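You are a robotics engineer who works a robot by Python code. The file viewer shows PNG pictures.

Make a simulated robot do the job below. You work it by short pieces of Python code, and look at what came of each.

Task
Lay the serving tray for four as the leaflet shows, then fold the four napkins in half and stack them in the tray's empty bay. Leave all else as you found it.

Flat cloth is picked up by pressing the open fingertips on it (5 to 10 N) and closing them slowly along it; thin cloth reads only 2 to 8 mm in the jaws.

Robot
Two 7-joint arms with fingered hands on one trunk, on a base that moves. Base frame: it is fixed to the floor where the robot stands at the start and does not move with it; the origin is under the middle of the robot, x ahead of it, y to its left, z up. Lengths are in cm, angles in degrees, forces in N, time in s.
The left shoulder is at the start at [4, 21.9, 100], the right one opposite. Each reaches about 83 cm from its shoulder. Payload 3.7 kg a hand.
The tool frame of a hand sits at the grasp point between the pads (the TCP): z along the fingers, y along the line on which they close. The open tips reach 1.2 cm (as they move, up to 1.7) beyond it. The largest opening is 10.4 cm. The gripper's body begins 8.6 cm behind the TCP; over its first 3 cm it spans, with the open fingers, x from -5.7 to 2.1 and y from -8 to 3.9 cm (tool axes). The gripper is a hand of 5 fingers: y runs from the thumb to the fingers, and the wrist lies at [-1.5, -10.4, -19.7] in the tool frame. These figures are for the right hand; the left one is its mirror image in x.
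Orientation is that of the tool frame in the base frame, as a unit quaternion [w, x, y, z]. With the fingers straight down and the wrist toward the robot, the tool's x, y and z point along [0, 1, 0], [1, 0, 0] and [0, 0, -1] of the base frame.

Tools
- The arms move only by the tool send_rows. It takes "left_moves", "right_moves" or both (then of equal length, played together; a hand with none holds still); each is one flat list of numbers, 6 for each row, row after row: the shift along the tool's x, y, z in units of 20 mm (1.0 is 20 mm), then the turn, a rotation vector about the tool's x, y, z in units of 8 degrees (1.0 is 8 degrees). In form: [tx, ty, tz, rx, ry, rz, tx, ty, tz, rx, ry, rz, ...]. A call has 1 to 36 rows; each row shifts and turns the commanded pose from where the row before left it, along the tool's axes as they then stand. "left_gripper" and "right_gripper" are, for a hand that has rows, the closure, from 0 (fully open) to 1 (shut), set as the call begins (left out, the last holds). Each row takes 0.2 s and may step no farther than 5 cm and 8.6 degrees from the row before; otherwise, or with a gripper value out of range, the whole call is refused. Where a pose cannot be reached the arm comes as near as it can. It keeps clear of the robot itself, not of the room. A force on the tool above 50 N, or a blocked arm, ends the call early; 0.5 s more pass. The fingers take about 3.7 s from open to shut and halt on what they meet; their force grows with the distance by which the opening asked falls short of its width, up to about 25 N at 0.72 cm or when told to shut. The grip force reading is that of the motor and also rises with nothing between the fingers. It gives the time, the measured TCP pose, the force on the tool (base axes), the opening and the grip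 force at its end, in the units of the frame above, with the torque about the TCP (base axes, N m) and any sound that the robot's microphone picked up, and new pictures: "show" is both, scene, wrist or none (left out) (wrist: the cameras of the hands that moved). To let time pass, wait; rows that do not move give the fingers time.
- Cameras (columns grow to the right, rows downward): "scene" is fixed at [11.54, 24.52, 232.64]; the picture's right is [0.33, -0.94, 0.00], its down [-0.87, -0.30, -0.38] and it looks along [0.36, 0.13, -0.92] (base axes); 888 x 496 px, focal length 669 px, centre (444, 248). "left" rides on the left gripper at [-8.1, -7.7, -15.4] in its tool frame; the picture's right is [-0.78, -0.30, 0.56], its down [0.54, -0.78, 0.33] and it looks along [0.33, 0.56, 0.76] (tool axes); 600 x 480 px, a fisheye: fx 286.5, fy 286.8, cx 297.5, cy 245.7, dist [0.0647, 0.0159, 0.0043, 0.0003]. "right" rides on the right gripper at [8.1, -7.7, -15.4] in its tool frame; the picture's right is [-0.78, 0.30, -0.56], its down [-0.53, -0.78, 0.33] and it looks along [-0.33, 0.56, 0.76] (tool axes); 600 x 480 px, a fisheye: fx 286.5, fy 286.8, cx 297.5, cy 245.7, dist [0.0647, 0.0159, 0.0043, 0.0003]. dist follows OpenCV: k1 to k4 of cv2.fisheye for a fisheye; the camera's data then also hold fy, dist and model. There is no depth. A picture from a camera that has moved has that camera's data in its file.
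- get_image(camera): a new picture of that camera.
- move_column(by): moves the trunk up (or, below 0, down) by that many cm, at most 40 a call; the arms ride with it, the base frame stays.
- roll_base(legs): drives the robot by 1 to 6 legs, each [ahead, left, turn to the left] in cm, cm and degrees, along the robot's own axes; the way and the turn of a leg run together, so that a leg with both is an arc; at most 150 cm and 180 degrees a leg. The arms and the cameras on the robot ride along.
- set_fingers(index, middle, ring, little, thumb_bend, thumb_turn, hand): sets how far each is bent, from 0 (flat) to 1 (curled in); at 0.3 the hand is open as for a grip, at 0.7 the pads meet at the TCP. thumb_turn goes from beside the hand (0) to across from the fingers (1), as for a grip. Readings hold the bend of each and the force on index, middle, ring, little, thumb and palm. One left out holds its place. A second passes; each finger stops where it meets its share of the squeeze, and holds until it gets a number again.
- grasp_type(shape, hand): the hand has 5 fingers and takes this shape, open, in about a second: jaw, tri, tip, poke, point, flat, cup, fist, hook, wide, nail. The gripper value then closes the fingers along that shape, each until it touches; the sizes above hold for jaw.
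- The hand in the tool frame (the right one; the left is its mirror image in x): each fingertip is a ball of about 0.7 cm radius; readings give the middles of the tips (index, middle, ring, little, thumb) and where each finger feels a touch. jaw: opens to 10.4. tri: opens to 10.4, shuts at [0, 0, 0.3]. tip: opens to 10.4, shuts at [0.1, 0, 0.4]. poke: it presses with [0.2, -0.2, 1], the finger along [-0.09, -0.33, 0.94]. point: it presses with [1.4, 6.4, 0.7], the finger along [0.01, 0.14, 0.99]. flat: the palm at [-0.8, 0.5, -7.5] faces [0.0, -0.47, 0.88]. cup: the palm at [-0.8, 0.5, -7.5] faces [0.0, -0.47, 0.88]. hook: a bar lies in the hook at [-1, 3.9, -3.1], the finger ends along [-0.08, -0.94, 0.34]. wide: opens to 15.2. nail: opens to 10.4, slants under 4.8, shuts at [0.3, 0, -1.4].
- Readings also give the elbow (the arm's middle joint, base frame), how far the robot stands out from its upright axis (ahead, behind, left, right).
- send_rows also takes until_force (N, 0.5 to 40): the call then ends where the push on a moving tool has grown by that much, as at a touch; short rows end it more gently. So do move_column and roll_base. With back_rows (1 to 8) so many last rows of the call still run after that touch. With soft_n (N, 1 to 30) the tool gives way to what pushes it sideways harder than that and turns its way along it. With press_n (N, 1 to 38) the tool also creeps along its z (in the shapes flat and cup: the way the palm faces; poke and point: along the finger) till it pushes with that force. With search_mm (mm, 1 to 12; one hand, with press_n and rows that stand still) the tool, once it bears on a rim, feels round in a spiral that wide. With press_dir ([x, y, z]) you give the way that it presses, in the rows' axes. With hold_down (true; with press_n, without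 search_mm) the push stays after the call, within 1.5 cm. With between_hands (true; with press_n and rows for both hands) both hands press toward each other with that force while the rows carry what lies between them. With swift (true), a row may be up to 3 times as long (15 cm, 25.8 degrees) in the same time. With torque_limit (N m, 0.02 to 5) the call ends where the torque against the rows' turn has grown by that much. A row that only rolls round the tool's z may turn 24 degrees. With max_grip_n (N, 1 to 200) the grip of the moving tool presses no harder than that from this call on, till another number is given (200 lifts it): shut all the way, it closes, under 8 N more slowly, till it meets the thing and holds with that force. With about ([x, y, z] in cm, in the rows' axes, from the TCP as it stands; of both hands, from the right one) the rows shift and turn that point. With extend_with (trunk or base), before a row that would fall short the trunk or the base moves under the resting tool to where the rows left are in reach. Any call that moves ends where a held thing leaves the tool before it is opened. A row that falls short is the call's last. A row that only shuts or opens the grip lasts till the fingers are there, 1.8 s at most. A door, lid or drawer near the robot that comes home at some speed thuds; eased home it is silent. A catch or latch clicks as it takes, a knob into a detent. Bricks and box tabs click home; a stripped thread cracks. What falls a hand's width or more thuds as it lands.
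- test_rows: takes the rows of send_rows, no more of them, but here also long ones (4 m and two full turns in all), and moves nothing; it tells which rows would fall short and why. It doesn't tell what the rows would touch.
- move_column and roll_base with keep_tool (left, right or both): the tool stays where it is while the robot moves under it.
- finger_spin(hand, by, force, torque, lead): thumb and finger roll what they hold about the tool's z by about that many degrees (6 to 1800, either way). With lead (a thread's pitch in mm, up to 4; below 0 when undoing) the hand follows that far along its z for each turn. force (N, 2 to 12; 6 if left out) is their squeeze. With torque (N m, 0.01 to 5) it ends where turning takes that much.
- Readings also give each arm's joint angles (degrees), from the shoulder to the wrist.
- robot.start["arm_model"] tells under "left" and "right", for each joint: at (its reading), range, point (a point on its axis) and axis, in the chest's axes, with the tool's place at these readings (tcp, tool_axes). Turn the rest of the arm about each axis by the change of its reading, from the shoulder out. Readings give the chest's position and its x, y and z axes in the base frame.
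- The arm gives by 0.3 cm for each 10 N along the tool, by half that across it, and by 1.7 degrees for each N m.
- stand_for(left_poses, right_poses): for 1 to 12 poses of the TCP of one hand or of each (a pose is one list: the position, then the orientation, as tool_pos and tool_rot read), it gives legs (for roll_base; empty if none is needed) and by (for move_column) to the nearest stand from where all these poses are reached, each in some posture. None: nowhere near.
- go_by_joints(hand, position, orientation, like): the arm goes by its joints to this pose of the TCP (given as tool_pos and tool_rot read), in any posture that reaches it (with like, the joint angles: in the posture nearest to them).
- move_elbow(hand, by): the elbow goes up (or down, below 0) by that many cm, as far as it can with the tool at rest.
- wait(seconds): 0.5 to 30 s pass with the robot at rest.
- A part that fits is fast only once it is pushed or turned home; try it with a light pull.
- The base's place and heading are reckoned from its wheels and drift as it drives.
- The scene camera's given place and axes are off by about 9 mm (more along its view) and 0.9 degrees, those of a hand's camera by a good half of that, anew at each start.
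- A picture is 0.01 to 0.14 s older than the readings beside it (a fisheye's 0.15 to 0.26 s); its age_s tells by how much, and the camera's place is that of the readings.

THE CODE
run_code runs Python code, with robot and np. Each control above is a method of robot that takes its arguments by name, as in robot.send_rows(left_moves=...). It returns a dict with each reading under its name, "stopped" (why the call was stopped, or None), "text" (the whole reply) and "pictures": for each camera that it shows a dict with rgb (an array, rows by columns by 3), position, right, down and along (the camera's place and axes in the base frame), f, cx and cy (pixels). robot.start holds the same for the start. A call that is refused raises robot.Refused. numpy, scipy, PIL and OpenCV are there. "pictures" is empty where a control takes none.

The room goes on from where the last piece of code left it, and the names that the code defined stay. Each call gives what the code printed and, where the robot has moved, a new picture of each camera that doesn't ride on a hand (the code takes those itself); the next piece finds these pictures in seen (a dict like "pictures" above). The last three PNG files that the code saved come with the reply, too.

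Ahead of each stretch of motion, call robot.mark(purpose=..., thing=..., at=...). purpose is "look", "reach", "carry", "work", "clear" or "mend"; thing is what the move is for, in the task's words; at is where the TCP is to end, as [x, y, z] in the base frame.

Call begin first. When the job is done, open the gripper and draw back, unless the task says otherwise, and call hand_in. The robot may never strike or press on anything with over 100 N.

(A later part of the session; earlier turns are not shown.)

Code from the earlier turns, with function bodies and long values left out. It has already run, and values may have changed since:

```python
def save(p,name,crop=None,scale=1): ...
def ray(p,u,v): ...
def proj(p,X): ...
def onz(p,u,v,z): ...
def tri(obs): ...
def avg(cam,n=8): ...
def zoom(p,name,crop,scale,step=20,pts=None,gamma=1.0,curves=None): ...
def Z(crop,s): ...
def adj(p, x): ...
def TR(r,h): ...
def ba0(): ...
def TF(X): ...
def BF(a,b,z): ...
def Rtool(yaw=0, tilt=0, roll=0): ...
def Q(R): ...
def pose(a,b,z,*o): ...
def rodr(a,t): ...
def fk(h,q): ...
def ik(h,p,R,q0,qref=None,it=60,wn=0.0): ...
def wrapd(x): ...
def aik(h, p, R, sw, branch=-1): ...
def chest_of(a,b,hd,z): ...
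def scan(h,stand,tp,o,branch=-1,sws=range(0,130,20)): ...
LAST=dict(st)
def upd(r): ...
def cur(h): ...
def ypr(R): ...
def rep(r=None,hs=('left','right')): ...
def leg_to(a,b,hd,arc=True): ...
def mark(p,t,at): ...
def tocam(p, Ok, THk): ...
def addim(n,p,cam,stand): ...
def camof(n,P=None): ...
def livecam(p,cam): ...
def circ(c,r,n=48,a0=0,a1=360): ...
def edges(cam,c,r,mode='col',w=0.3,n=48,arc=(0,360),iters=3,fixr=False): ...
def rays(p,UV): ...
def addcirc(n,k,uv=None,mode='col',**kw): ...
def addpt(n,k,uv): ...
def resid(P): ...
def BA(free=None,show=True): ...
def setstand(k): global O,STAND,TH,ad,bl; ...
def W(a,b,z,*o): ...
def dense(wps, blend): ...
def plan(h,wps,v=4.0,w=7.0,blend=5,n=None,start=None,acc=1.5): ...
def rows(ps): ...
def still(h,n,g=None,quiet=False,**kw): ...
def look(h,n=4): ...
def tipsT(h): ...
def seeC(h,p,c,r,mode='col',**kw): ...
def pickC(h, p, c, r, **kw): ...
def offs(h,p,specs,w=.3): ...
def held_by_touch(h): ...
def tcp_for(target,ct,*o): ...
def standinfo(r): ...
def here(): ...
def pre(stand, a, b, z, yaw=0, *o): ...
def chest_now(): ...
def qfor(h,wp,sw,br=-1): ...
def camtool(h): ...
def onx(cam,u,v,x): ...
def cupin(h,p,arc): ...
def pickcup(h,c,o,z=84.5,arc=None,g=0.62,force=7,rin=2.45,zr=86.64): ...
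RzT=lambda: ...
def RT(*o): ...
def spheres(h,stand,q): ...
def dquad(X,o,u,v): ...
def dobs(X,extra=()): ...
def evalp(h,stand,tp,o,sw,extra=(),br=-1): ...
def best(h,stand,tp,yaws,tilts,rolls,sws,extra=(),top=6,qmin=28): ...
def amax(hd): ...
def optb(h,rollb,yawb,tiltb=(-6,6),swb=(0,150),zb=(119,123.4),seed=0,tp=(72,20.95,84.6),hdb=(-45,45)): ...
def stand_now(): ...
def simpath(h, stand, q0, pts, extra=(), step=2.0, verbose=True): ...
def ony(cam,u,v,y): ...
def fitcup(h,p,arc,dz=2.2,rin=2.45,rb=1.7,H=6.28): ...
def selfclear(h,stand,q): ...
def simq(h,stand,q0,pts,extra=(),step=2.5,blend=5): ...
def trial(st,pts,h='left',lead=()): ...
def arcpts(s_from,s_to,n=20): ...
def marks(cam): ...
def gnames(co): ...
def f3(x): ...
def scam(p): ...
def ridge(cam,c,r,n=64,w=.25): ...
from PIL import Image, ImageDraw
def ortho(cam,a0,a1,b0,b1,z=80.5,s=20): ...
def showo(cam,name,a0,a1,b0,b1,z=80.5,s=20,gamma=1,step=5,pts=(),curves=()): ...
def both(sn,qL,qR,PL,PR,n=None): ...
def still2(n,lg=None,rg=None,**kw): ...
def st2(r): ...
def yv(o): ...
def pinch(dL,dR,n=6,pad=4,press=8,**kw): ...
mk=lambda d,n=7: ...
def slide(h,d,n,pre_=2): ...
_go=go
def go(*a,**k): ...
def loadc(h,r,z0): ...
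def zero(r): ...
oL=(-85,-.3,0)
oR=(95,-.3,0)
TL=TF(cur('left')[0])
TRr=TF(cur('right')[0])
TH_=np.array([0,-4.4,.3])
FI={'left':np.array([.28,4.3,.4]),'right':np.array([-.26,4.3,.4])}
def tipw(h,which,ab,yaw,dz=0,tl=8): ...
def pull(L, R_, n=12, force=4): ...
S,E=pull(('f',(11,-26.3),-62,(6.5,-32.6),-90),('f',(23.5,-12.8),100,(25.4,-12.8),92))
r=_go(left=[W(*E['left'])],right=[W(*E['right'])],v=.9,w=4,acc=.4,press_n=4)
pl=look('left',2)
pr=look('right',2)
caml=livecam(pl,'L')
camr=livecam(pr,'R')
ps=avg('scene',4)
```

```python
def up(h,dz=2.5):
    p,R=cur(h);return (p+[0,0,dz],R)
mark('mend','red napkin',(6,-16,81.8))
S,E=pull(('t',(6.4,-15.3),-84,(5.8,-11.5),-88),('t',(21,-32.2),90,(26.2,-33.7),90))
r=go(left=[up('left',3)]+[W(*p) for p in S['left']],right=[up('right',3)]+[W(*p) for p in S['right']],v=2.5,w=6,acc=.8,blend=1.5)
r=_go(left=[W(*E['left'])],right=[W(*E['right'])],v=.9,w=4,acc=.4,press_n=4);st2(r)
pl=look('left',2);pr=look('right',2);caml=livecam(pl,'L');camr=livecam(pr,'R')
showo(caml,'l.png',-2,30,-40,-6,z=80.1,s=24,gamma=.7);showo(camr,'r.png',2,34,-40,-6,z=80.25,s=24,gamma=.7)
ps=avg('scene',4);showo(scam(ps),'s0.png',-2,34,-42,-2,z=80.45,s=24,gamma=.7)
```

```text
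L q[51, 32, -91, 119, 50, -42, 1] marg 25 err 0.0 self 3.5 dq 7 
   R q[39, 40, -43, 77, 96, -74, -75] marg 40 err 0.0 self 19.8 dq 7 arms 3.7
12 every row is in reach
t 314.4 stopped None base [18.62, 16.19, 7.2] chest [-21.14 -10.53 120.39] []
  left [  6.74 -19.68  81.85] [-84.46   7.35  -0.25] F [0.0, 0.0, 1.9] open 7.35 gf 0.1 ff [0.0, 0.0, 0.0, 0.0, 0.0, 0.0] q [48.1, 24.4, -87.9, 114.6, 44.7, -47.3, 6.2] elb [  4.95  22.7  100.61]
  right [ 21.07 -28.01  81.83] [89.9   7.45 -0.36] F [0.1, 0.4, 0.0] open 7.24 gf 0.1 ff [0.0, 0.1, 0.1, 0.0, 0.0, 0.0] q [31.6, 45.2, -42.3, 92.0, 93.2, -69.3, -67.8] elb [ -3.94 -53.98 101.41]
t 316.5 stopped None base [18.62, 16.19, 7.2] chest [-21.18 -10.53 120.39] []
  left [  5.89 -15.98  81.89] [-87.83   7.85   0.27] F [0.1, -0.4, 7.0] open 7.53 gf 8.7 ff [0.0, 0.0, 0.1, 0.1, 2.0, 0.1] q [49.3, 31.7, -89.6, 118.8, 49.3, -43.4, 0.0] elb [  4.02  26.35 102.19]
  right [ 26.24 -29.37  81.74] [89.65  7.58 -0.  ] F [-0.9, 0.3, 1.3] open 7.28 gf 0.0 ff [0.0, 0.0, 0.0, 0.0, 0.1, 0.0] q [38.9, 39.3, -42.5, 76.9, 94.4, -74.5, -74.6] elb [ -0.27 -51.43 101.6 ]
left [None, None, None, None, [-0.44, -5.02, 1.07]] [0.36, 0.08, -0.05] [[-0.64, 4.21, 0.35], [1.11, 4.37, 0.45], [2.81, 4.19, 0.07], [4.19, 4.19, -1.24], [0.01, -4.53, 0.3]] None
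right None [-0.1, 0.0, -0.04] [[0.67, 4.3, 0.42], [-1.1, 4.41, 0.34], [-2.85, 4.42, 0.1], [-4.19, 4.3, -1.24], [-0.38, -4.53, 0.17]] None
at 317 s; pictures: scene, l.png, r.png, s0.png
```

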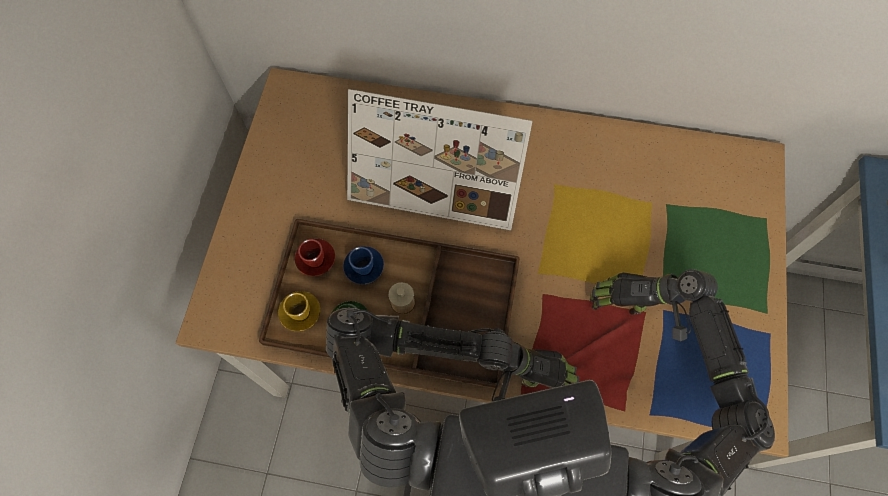

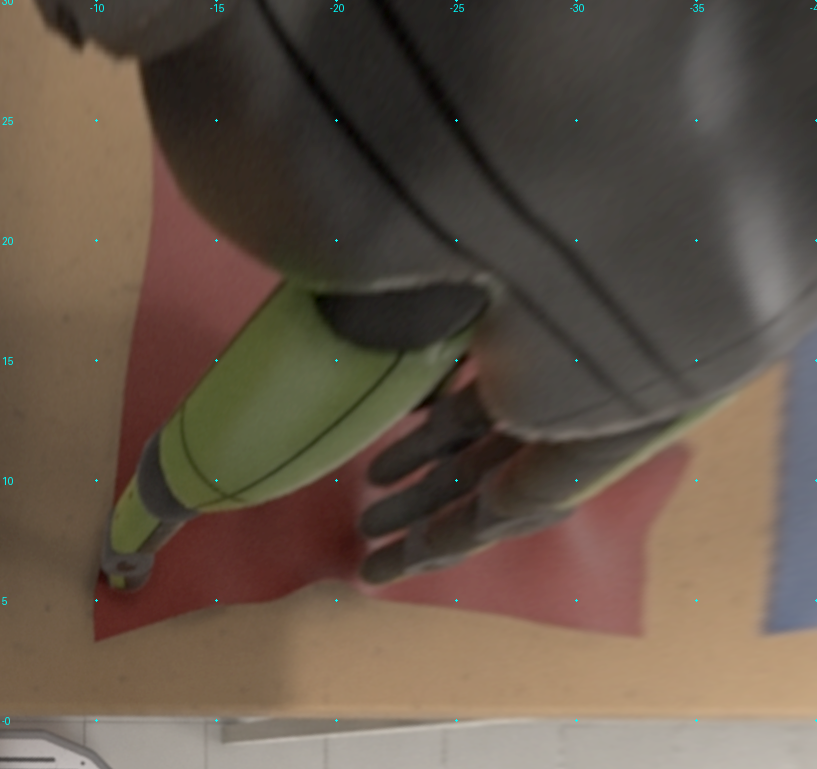

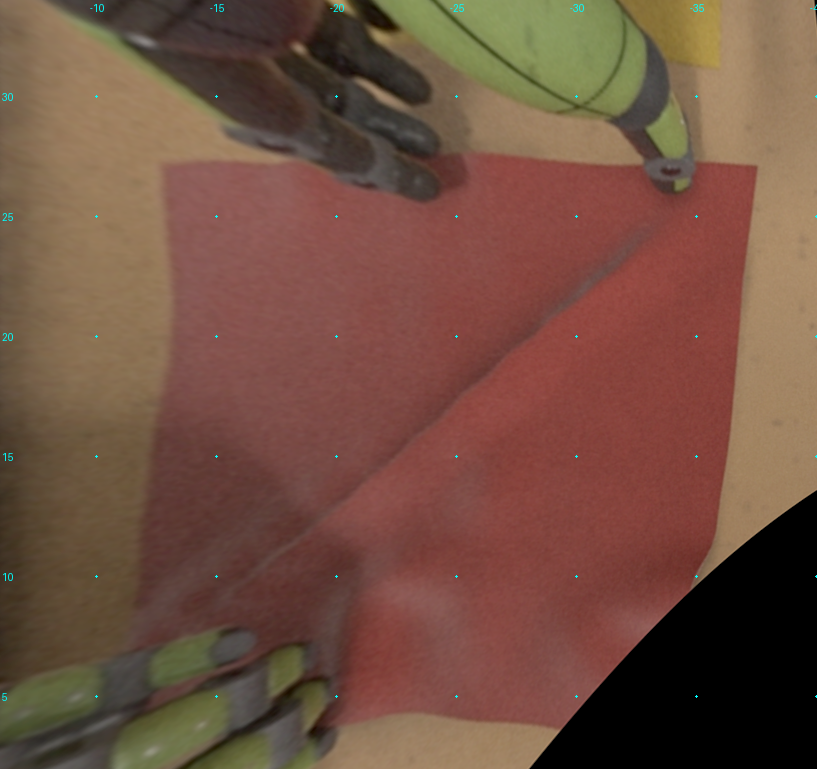

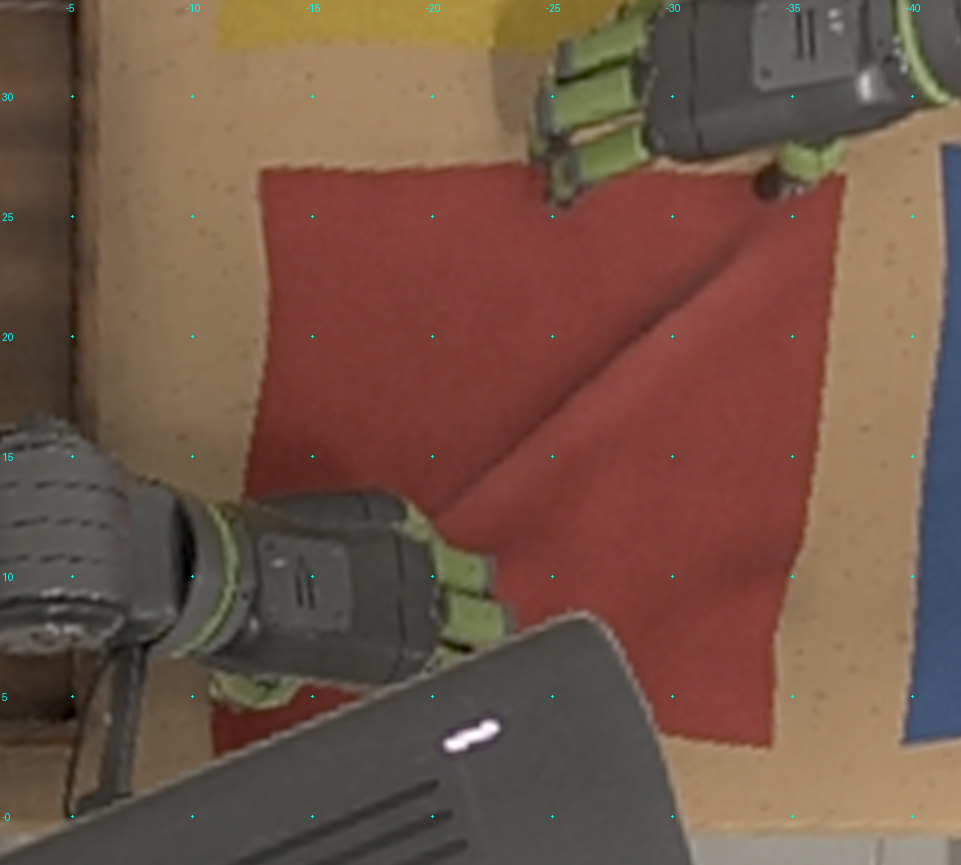

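```python
oL=(-91,.3,0);oR=(89,.3,0)
mark('reach','red napkin',(8,-23,81.2))
r=go(left=[up('left',2.5),W(8,-23,83.5,*oL)],right=[up('right',2.5),W(23.5,-23.9,83.5,*oR)],v=2,w=5,acc=.8,blend=1.5,quiet=True)
r=go(left=[W(8,-23,82.6,*oL)],right=[W(23.5,-23.9,82.6,*oR)],n=3,lg=.42,rg=.42);Z0=zero(r)
pl=look('left',4);pr=look('right',4);caml=livecam(pl,'L');camr=livecam(pr,'R')
showo(caml,'l.png',-2,24,-38,-6,z=80.1,s=28,gamma=.7,pts=tipsT('left'));showo(camr,'r.png',4,34,-40,-8,z=80.25,s=28,gamma=.7,pts=tipsT('right'))
```

```text
t 319.7 stopped None base [18.62, 16.19, 7.2] chest [-21.05 -10.55 120.37] []
  left [  8.02 -23.04  82.58] [-90.94   0.33  -0.25] F [0.0, 0.3, -0.1] open 6.05 gf 0.1 ff [0.1, 0.0, 0.0, 0.0, 0.1, 0.0] q [55.8, 13.6, -89.7, 105.4, 55.5, -53.9, 0.6] elb [  8.66  16.88 102.8 ]
  right [ 23.49 -23.94  82.55] [89.18  0.44 -0.26] F [0.0, 0.4, -0.1] open 5.92 gf 0.1 ff [0.0, 0.0, 0.0, 0.0, 0.0, 0.1] q [39.4, 37.8, -48.0, 91.0, 82.3, -72.1, -56.2] elb [  0.01 -50.66 101.2 ]
at 320 s; pictures: scene, l.png, r.png
```

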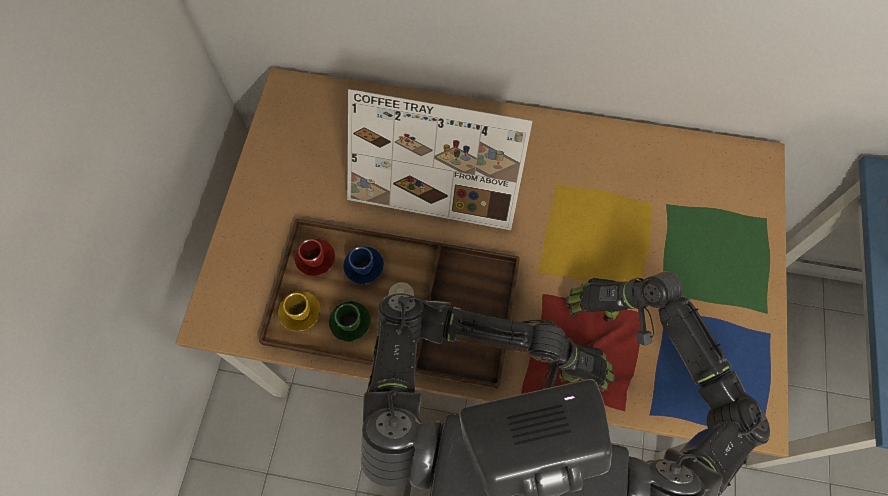

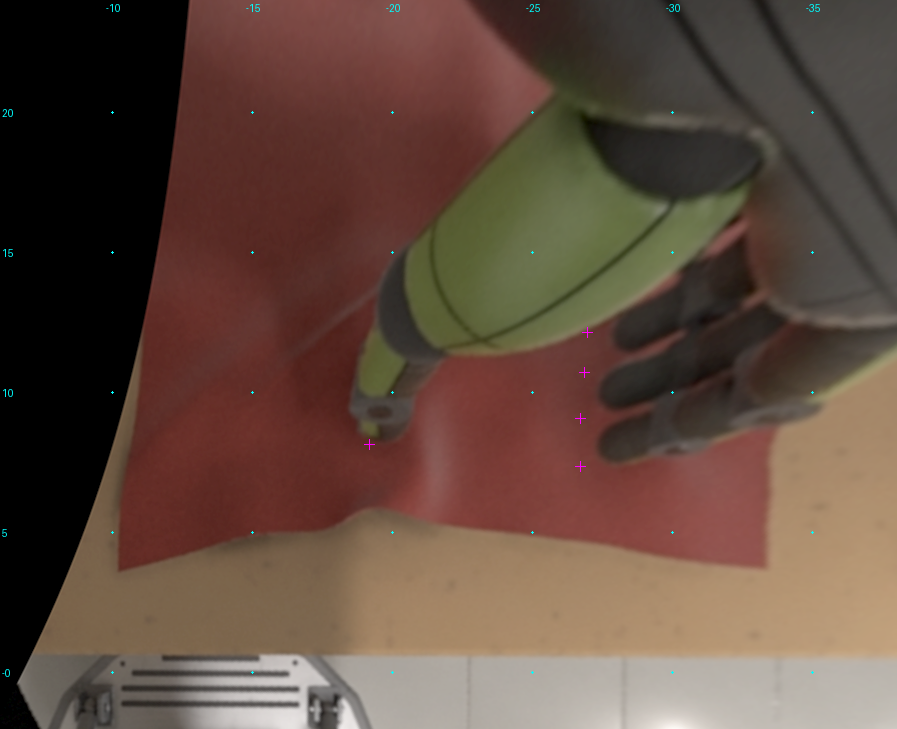

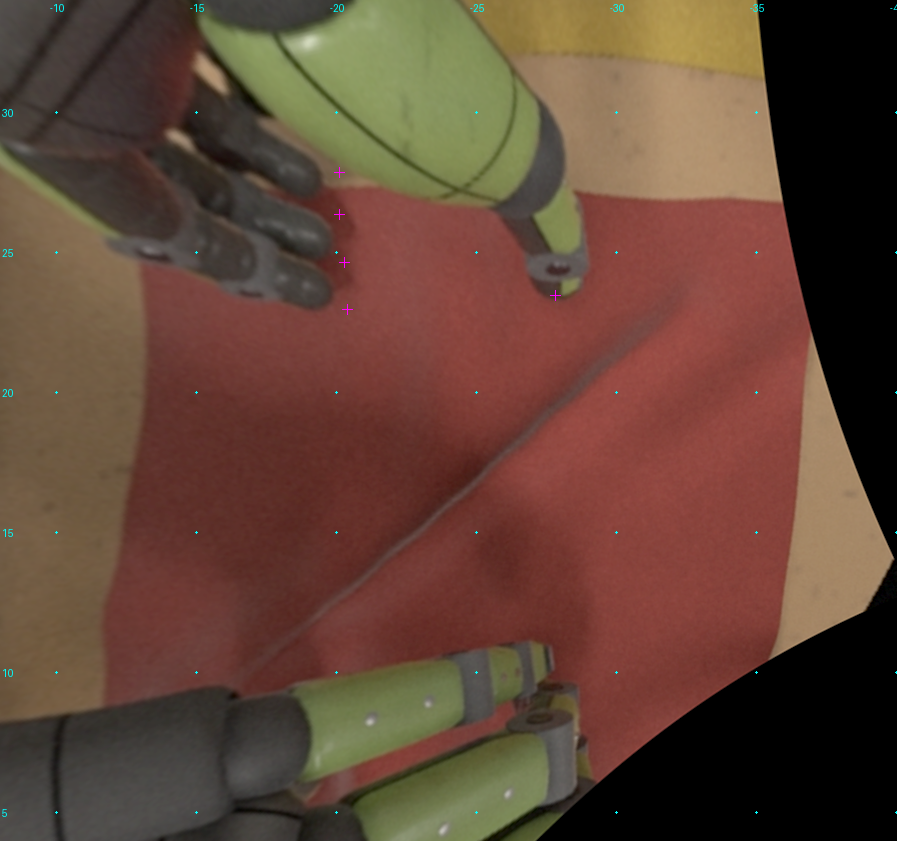

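```python
mark('work','red napkin',(8.3,-23.2,81.2))
r=go(left=[W(8.3,-23.2,81.3,*oL)],right=[W(23.3,-23.9,81.3,*oR)],v=1,acc=.7,quiet=True)
r=still2(3,press_n=8)
for h in('left','right'): print(h,loadc(h,r,Z0))
```

```text
t 321.7 stopped None base [18.62, 16.19, 7.2] chest [-21.29 -10.5  120.39] []
  left [  8.26 -23.34  81.24] [-90.94   0.02   0.34] F [-0.5, 0.9, 8.7] open 6.05 gf 0.0 ff [0.0, 0.0, 0.0, 0.0, 1.5, 0.0] q [54.8, 12.7, -90.4, 102.7, 54.8, -52.7, -0.7] elb [  8.39  16.42 102.39]
  right [ 23.34 -23.8   81.18] [89.06 -0.12 -0.11] F [-1.5, 0.0, 9.2] open 6.09 gf 0.0 ff [0.1, 0.1, 0.1, 0.0, 0.1, 0.0] q [38.6, 36.8, -48.6, 89.2, 81.5, -71.2, -57.3] elb [ -0.02 -50.25 100.7 ]
left (np.float64(-2.7671506617082344), array([-0.38, -0.65, -8.8 ]))
right (np.float64(-1.9043723054584378), array([ 1.52, -0.25, -9.3 ]))
at 322 s; pictures: scene
```

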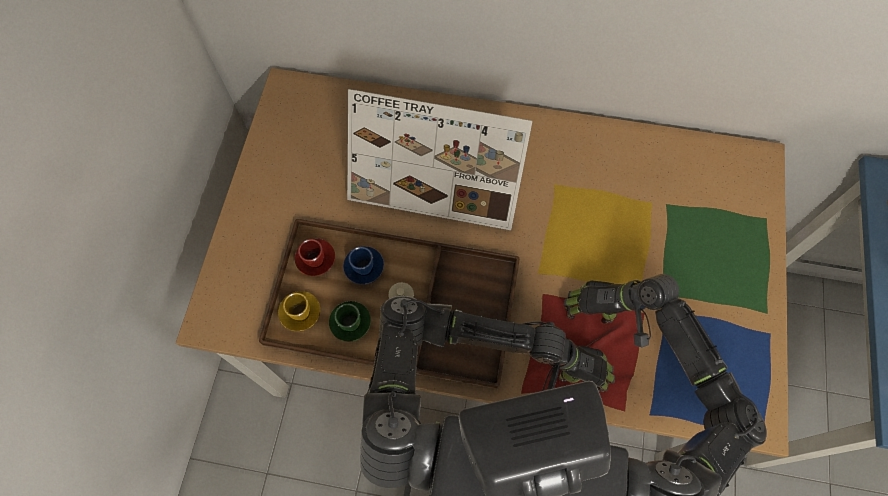

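```python
r=still2(3,lg=.72,rg=.72,press_n=8,max_grip_n=200);st2(r)
pl=look('left',2);pr=look('right',2);caml=livecam(pl,'L');camr=livecam(pr,'R')
showo(caml,'l.png',-2,24,-38,-6,z=80.1,s=28,gamma=.7,pts=tipsT('left'));showo(camr,'r.png',4,34,-40,-8,z=80.25,s=28,gamma=.7,pts=tipsT('right'))
def pair(pl,pr,name='p.png',cl=(220,180,420,380),cr=(180,190,380,390),s=3,gamma=.65):
    ims=[Image.fromarray((255*(np.asarray(p['rgb'])/255.)**gamma).astype(np.uint8)).crop(c_).resize(((c_[2]-c_[0])*s,(c_[3]-c_[1])*s),Image.BICUBIC) for p,c_ in((pl,cl),(pr,cr))]
    o_=Image.new('RGB',(ims[0].width+ims[1].width,max(i.height for i in ims)));o_.paste(ims[0],(0,0));o_.paste(ims[1],(ims[0].width,0));o_.save(name)
pair(pl,pr)
```

```text
t 323.4 stopped None base [18.62, 16.19, 7.2] chest [-21.16 -10.5  120.38] []
  left [  8.31 -23.42  81.06] [-91.05   0.6    0.43] F [1.1, -2.6, 6.1] open 1.47 gf 2.8 ff [0.0, 0.0, 0.0, 0.1, 0.0, 0.1] q [54.4, 13.0, -90.5, 102.8, 54.3, -51.8, -0.9] elb [  8.21  16.55 102.2 ]
  right [ 23.42 -23.71  81.08] [88.95  0.45 -0.14] F [0.9, 2.9, 8.7] open 1.65 gf 2.6 ff [0.2, 0.1, 0.1, 0.0, 0.1, 0.1] q [38.4, 36.8, -48.5, 89.1, 81.8, -70.8, -57.6] elb [ -0.14 -50.24 100.7 ]
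left None [-0.07, -0.07, -0.04] [[-0.6, 0.62, 0.2], [1.11, 1.01, 0.14], [2.77, 0.6, 0.1], [4.27, 0.8, -1.22], [-0.16, -1.16, 0.01]] [0.35, 0.1, 4.92]
right None [0.08, 0.06, 0.0] [[0.64, 0.92, 0.34], [-1.14, 1.48, 0.27], [-2.83, 1.05, 0.11], [-4.3, 1.16, -1.27], [0.1, -1.11, 0.07]] [0.48, 2.36, 5.16]
at 324 s; pictures: scene, l.png, r.png, p.png
```

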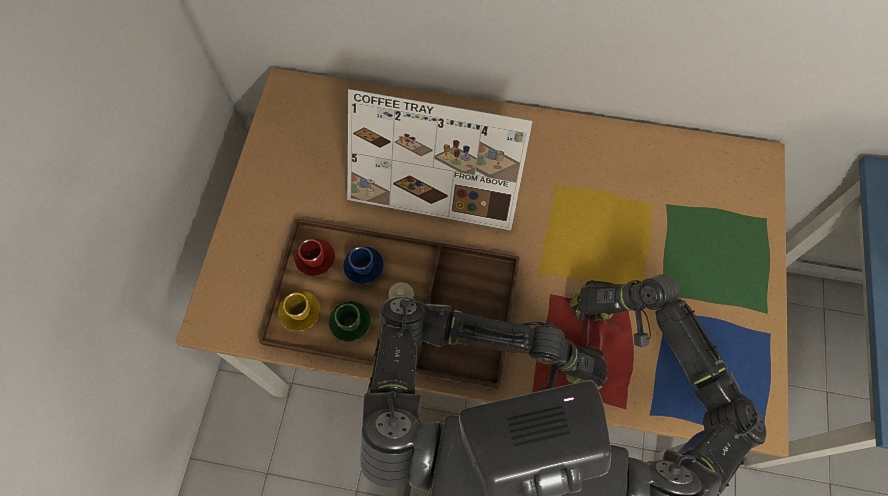

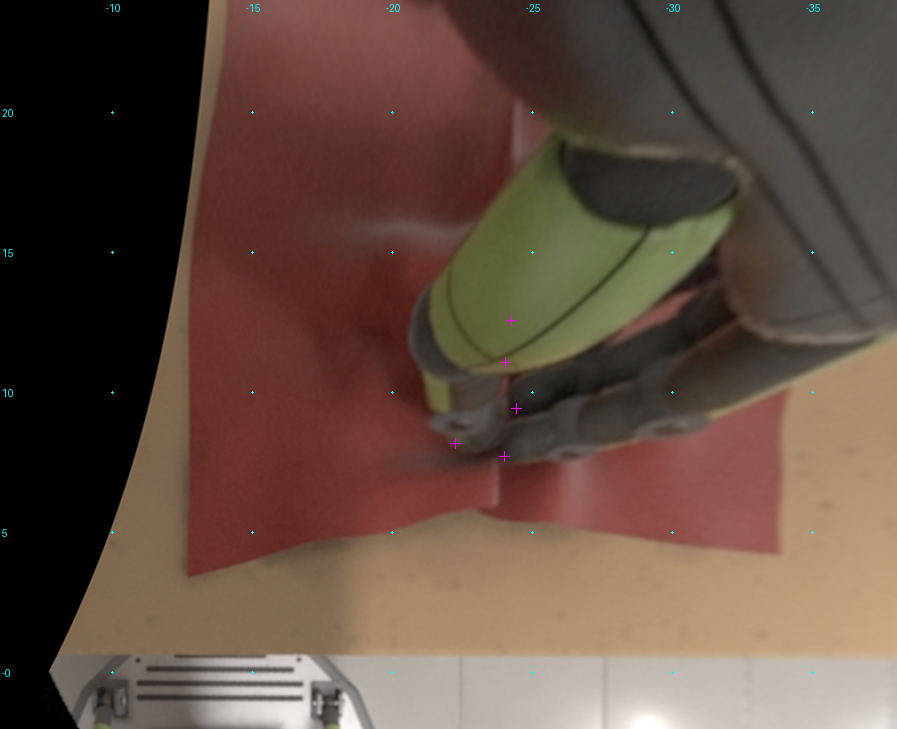

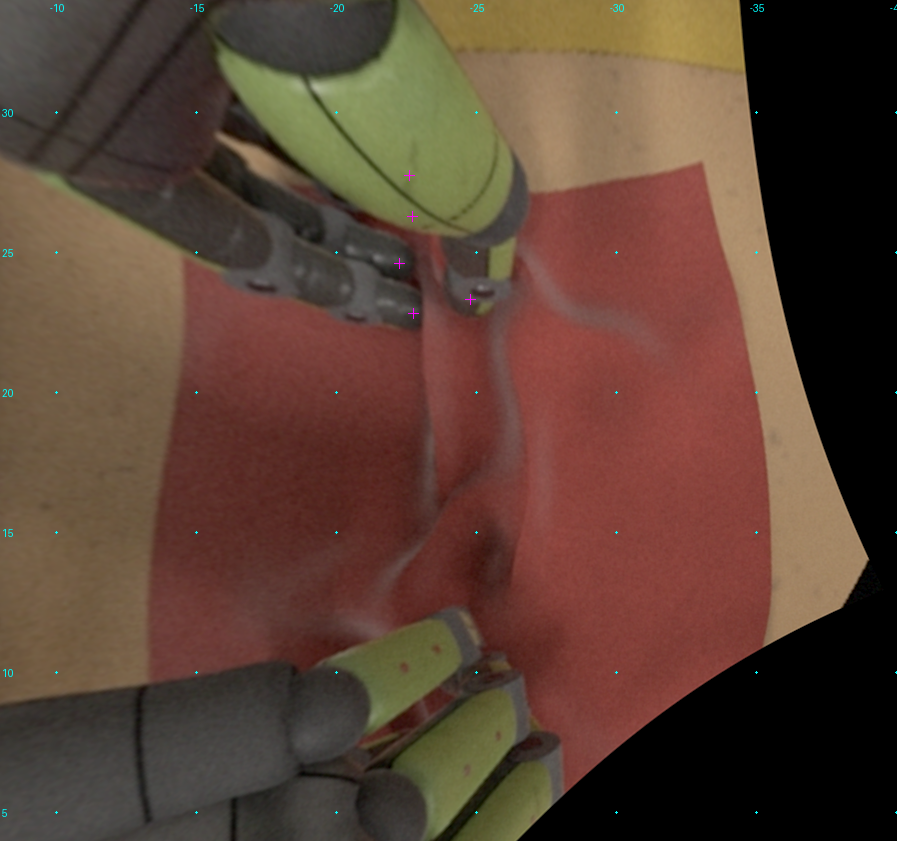

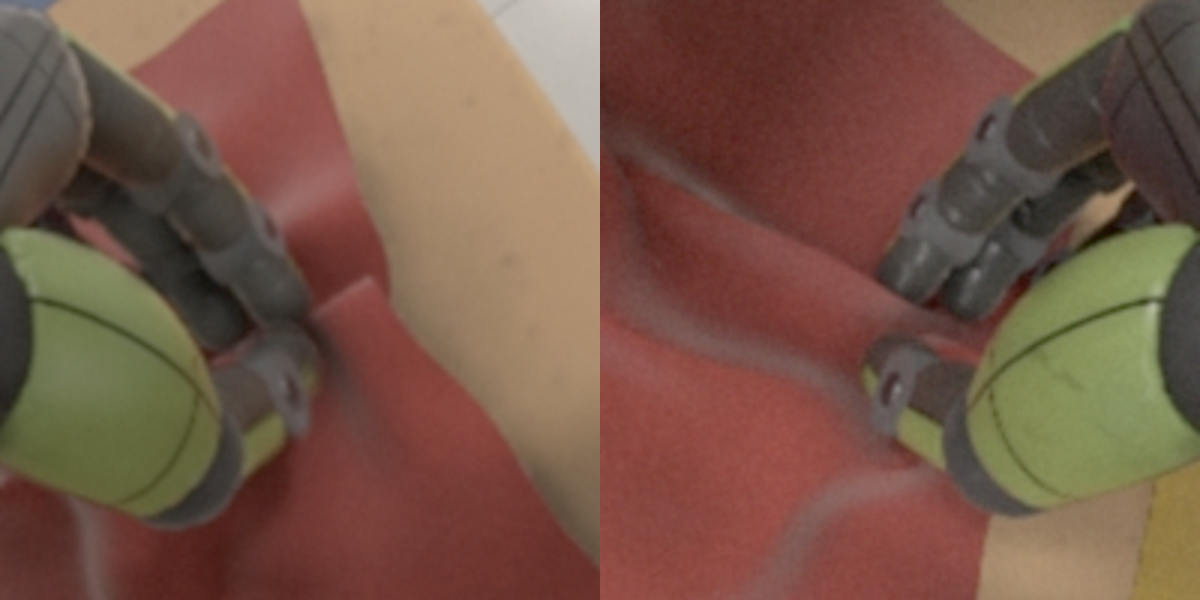

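```python
r=still2(2,lg=1.0,rg=1.0,press_n=3,max_grip_n=7);st2(r)
pl=look('left',1);pr=look('right',1);pair(pl,pr)
```

```text
t 324.7 stopped None base [18.62, 16.19, 7.2] chest [-21.11 -10.52 120.37] []
  left [  8.34 -23.29  81.14] [-91.05   0.36   0.32] F [0.2, -0.7, 3.5] open 0.53 gf 7.0 ff [0.1, 0.0, 0.0, 0.0, 0.0, 0.1] q [54.6, 13.1, -90.4, 103.1, 54.5, -52.3, -0.8] elb [  8.31  16.64 102.31]
  right [ 23.4  -23.77  81.18] [89.06  0.23 -0.01] F [0.9, 2.6, 3.8] open 0.88 gf 6.9 ff [0.0, 0.0, 0.0, 0.0, 0.0, 0.0] q [38.5, 37.0, -48.5, 89.4, 81.7, -71.1, -57.3] elb [ -0.14 -50.24 100.7 ]
left None [-0.02, -0.04, -0.01] [[-0.61, 0.33, 0.25], [1.08, 0.43, 0.28], [2.78, 0.02, -0.05], [4.31, 0.16, -1.13], [-0.17, -0.96, 0.07]] [0.07, -1.12, 4.99]
right None [0.0, 0.01, -0.01] [[0.64, 0.64, 0.38], [-1.14, 0.99, 0.3], [-2.82, 0.53, -0.02], [-4.2, 0.66, -1.22], [0.02, -0.8, 0.06]] [0.68, 2.94, 5.16]
at 325 s; pictures: scene, p.png
```

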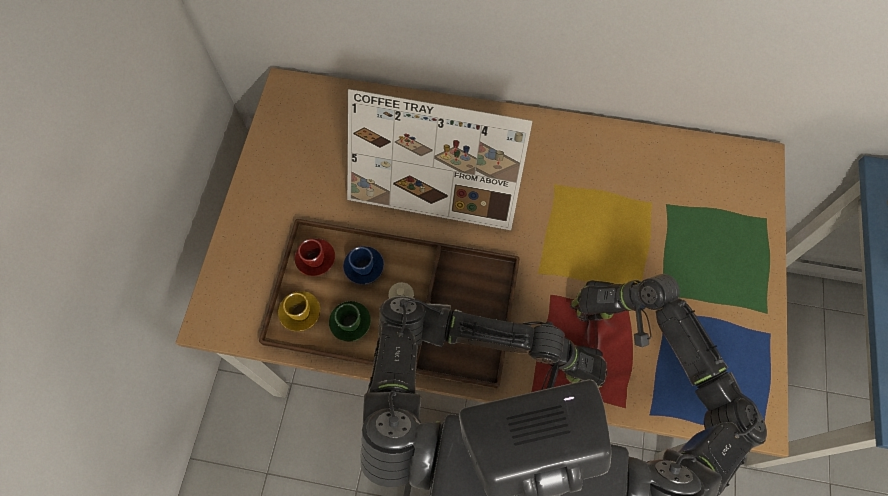

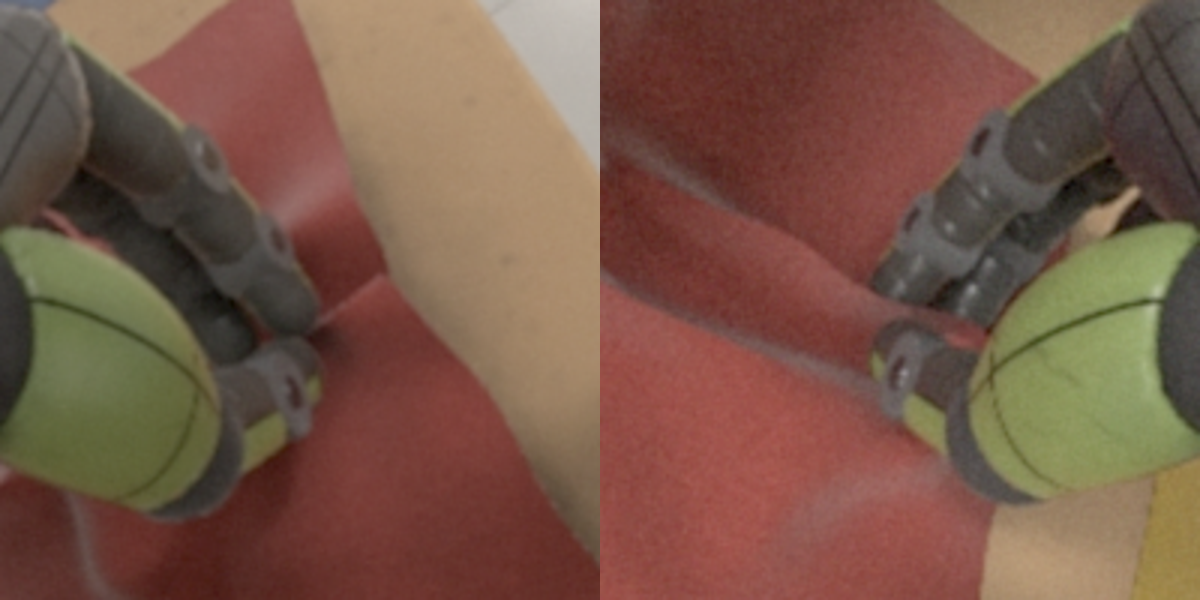

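```python
mark('carry','red napkin',(8.3,-23.3,84.2))
r=_go(left=[up('left',3)],right=[up('right',3)],v=.8,acc=.4);st2(r)
pl=look('left',1);pr=look('right',1);pair(pl,pr,cl=(200,160,500,460),cr=(100,160,400,460),s=2)
```

```text
t 326.1 stopped stopped in row 5 (left hand): the held thing left the tool; the commanded pose is now the measured one base [18.62, 16.19, 7.2] chest [-21.06 -10.58 120.37] []
  left [  8.32 -23.2   83.34] [-90.94   0.25   0.33] F [0.1, 0.1, 0.0] open 0.0 gf 7.1 ff [0.0, 0.0, 0.1, 0.0, 0.0, 0.0] q [56.5, 13.3, -89.0, 105.8, 55.7, -55.0, 1.0] elb [  8.81  16.77 103.21]
  right [ 23.36 -23.93  83.31] [89.06 -0.    0.  ] F [-0.1, 0.4, -0.1] open 0.38 gf 7.5 ff [0.0, 0.0, 0.0, 0.0, 0.1, 0.0] q [39.9, 37.9, -47.8, 92.0, 82.3, -73.2, -54.7] elb [  0.21 -50.79 101.42]
left None [0.01, 0.03, -0.02] [[-0.58, 0.26, 0.42], [1.07, -0.06, 0.31], [2.78, 0.02, -0.05], [4.31, 0.16, -1.13], [0.02, -0.73, 0.19]] None
right None [-0.04, 0.0, 0.01] [[0.64, 0.64, 0.38], [-1.06, 0.85, 0.33], [-2.77, 0.3, 0.07], [-4.29, 0.38, -1.21], [0.06, -0.84, 0.22]] None
at 326 s; pictures: scene, p.png
```

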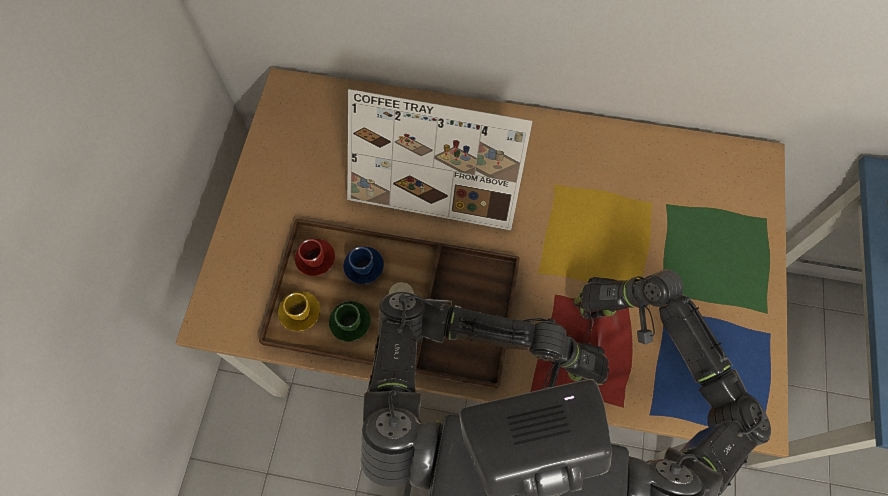

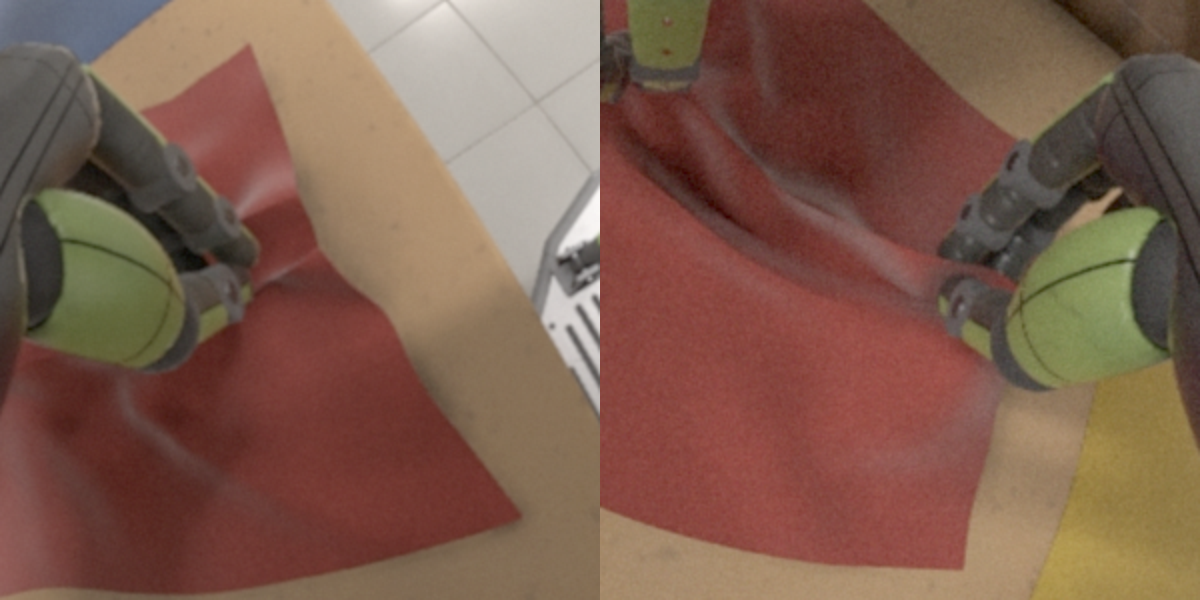

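```python
mark('mend','red napkin',(8.3,-23.3,81.2))
r=still('left',1,g=.42);Z0['left']=zero(r)['left'];rep(r,['right'])
pl=look('left',4);pr=look('right',4);caml=livecam(pl,'L');camr=livecam(pr,'R')
showo(caml,'l.png',-2,24,-38,-6,z=80.1,s=34,gamma=.7,pts=tipsT('left'));showo(camr,'r.png',4,34,-40,-8,z=80.25,s=28,gamma=.7,pts=tipsT('right'))
zoom(pl,'l2.png',(240,160,480,440),4,gamma=.7)
```

```text
t 327.3 stopped None base [18.62, 16.19, 7.2] chest [-21.06 -10.58 120.37] []
  left [  8.32 -23.19  83.31] [-90.94   0.25   0.33] F [0.1, 0.1, -0.1] open 5.92 gf 0.1 ff [0.1, 0.0, 0.1, 0.1, 0.0, 0.0] q [56.4, 13.3, -89.0, 105.8, 55.8, -55.0, 0.9] elb [  8.83  16.76 103.09]
t 327.3 stopped None base [18.62, 16.19, 7.2] chest [-21.06 -10.58 120.37] []
  right [ 23.33 -23.93  83.29] [89.06  0.01  0.11] F [0.0, 0.4, -0.1] open 0.1 gf 6.8 ff [0.0, 0.1, 0.0, 0.1, 0.0, 0.0] q [39.9, 38.0, -47.8, 92.0, 82.3, -73.2, -54.7] elb [  0.21 -50.79 101.42]
at 327 s; pictures: scene, l.png, r.png, l2.png
```

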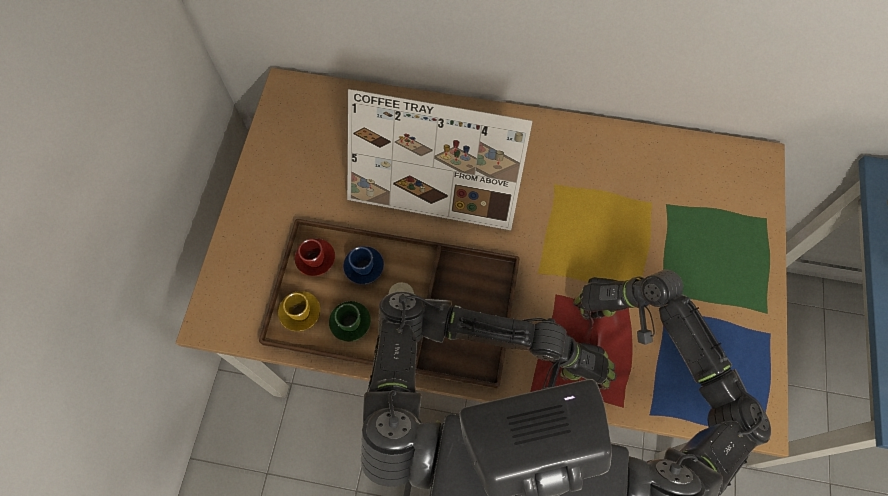

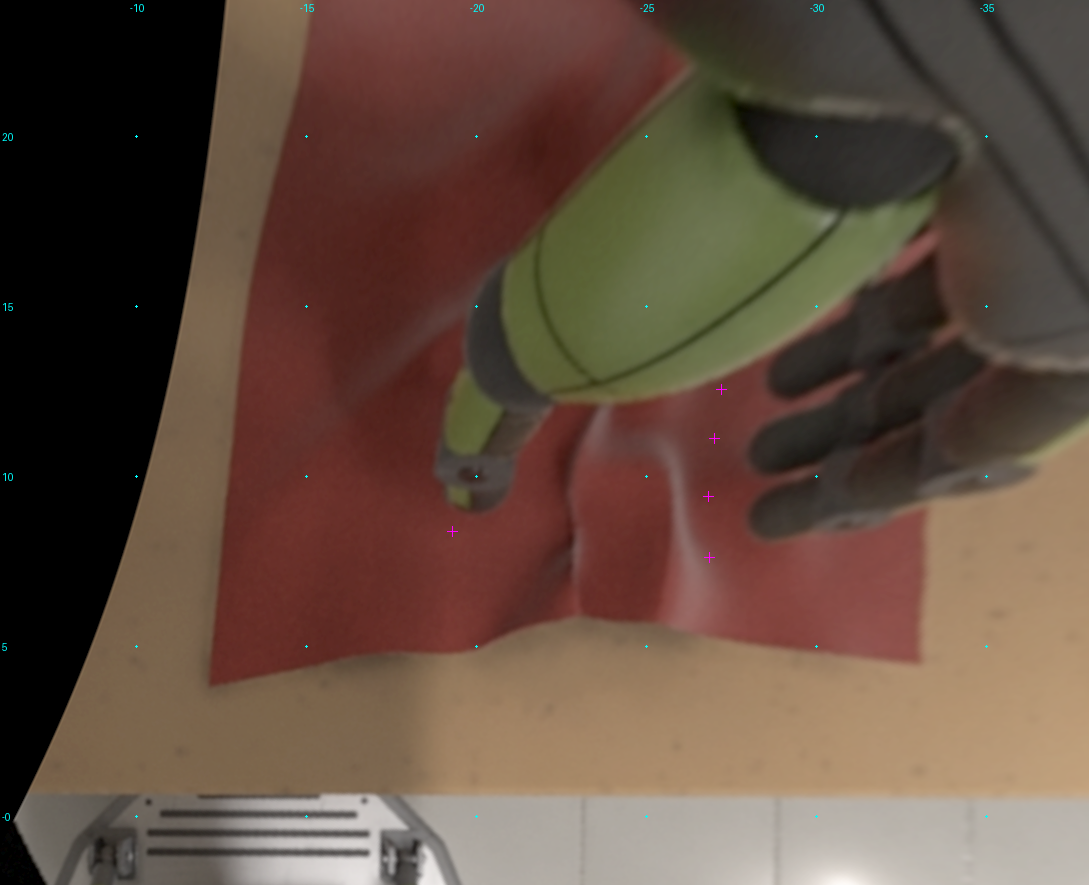

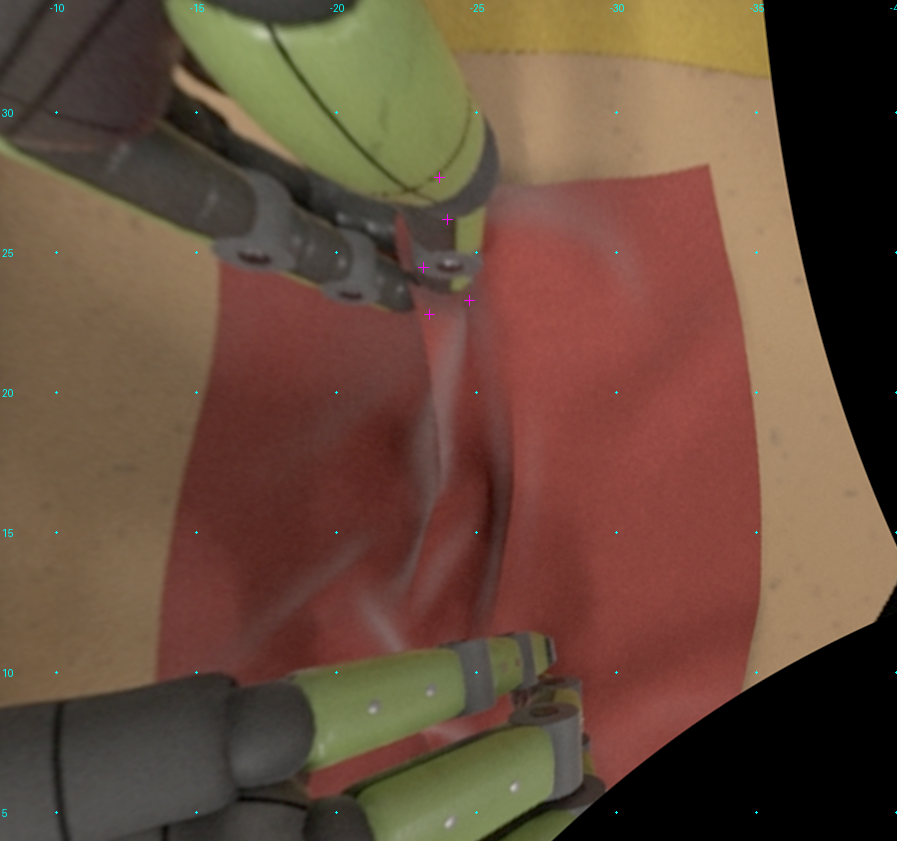

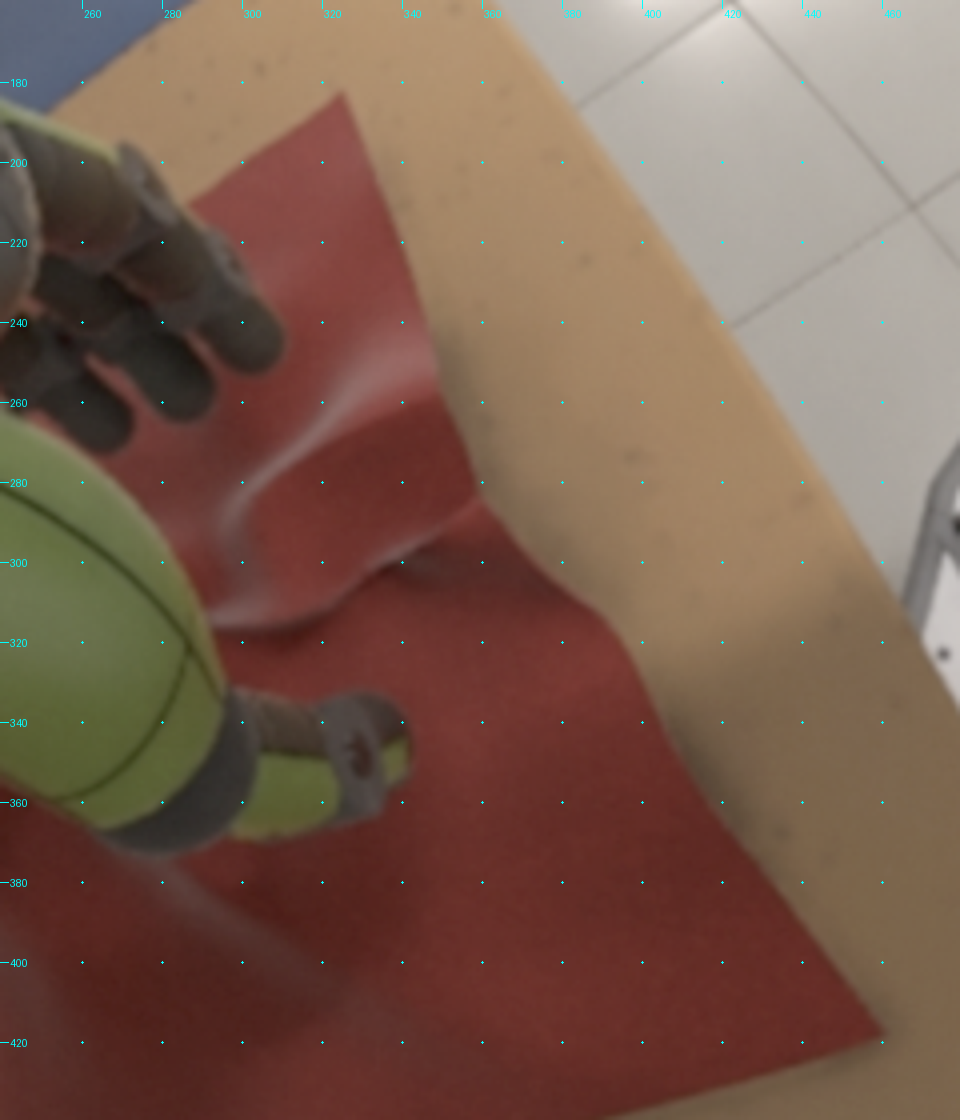

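```python
oL=(-91,.1,0)
mark('work','red napkin',(8.4,-23.4,81.2))
r=go(left=[W(8.4,-23.4,82.5,*oL)],n=2,lg=.56,quiet=True)
r=go(left=[W(8.4,-23.4,81.3,*oL)],v=1,acc=.7,quiet=True)
r=still('left',2,press_n=7);print(loadc('left',r,Z0))
r=still('left',3,g=.73,press_n=7,max_grip_n=200);st2(r);rep(r,['right'])
pl=look('left',1);pr=look('right',1);caml=livecam(pl,'L')
showo(caml,'l.png',-2,24,-38,-6,z=80.1,s=28,gamma=.7,pts=tipsT('left'));pair(pl,pr)
```

```text
t 329.9 stopped None base [18.62, 16.19, 7.2] chest [-21.13 -10.5  120.4 ] []
  left [  8.34 -23.49  81.21] [-90.94   0.22  -0.24] F [-0.2, 0.8, 8.4] open 4.69 gf 0.0 ff [0.1, 0.0, 0.0, 0.0, 3.4, 0.0] q [54.6, 12.6, -90.1, 102.4, 55.4, -52.7, -1.1] elb [  8.27  16.33 102.21]
(np.float64(-2.790951952728435), array([-0.26, -0.7 , -8.5 ]))
t 332.0 stopped None base [18.62, 16.19, 7.2] chest [-21.08 -10.58 120.36] []
  left [  8.4  -23.67  81.14] [-91.05   0.56  -0.26] F [0.6, -1.8, 7.8] open 1.47 gf 1.5 ff [0.0, 0.0, 0.0, 0.0, 2.6, 0.0] q [54.4, 12.5, -90.0, 102.2, 55.4, -52.1, -1.5] elb [  8.27  16.33 102.21]
left [None, None, None, None, [-0.41, -1.29, 1.08]] [-0.06, -0.01, -0.04] [[-0.57, 0.97, 0.31], [1.05, 1.21, 0.29], [2.82, 0.86, -0.01], [4.27, 1.05, -1.18], [-0.14, -1.07, 0.15]] [0.78, -0.96, 4.74]
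right None [-0.04, 0.03, 0.03] [[0.57, 0.59, 0.44], [-1.12, 0.81, 0.36], [-2.77, 0.04, 0.04], [-4.32, 0.3, -1.14], [0.06, -0.84, 0.22]] [0.14, 0.36, -0.09]
t 332.0 stopped None base [18.62, 16.19, 7.2] chest [-21.08 -10.58 120.36] []
  right [ 23.32 -23.95  83.32] [89.06  0.01  0.11] F [0.2, 0.4, -0.1] open 0.1 gf 6.9 ff [0.0, 0.1, 0.0, 0.0, 0.0, 0.1] q [39.9, 37.9, -47.8, 91.9, 82.3, -73.2, -54.7] elb [  0.21 -50.79 101.42]
at 332 s; pictures: scene, l.png, p.png
```

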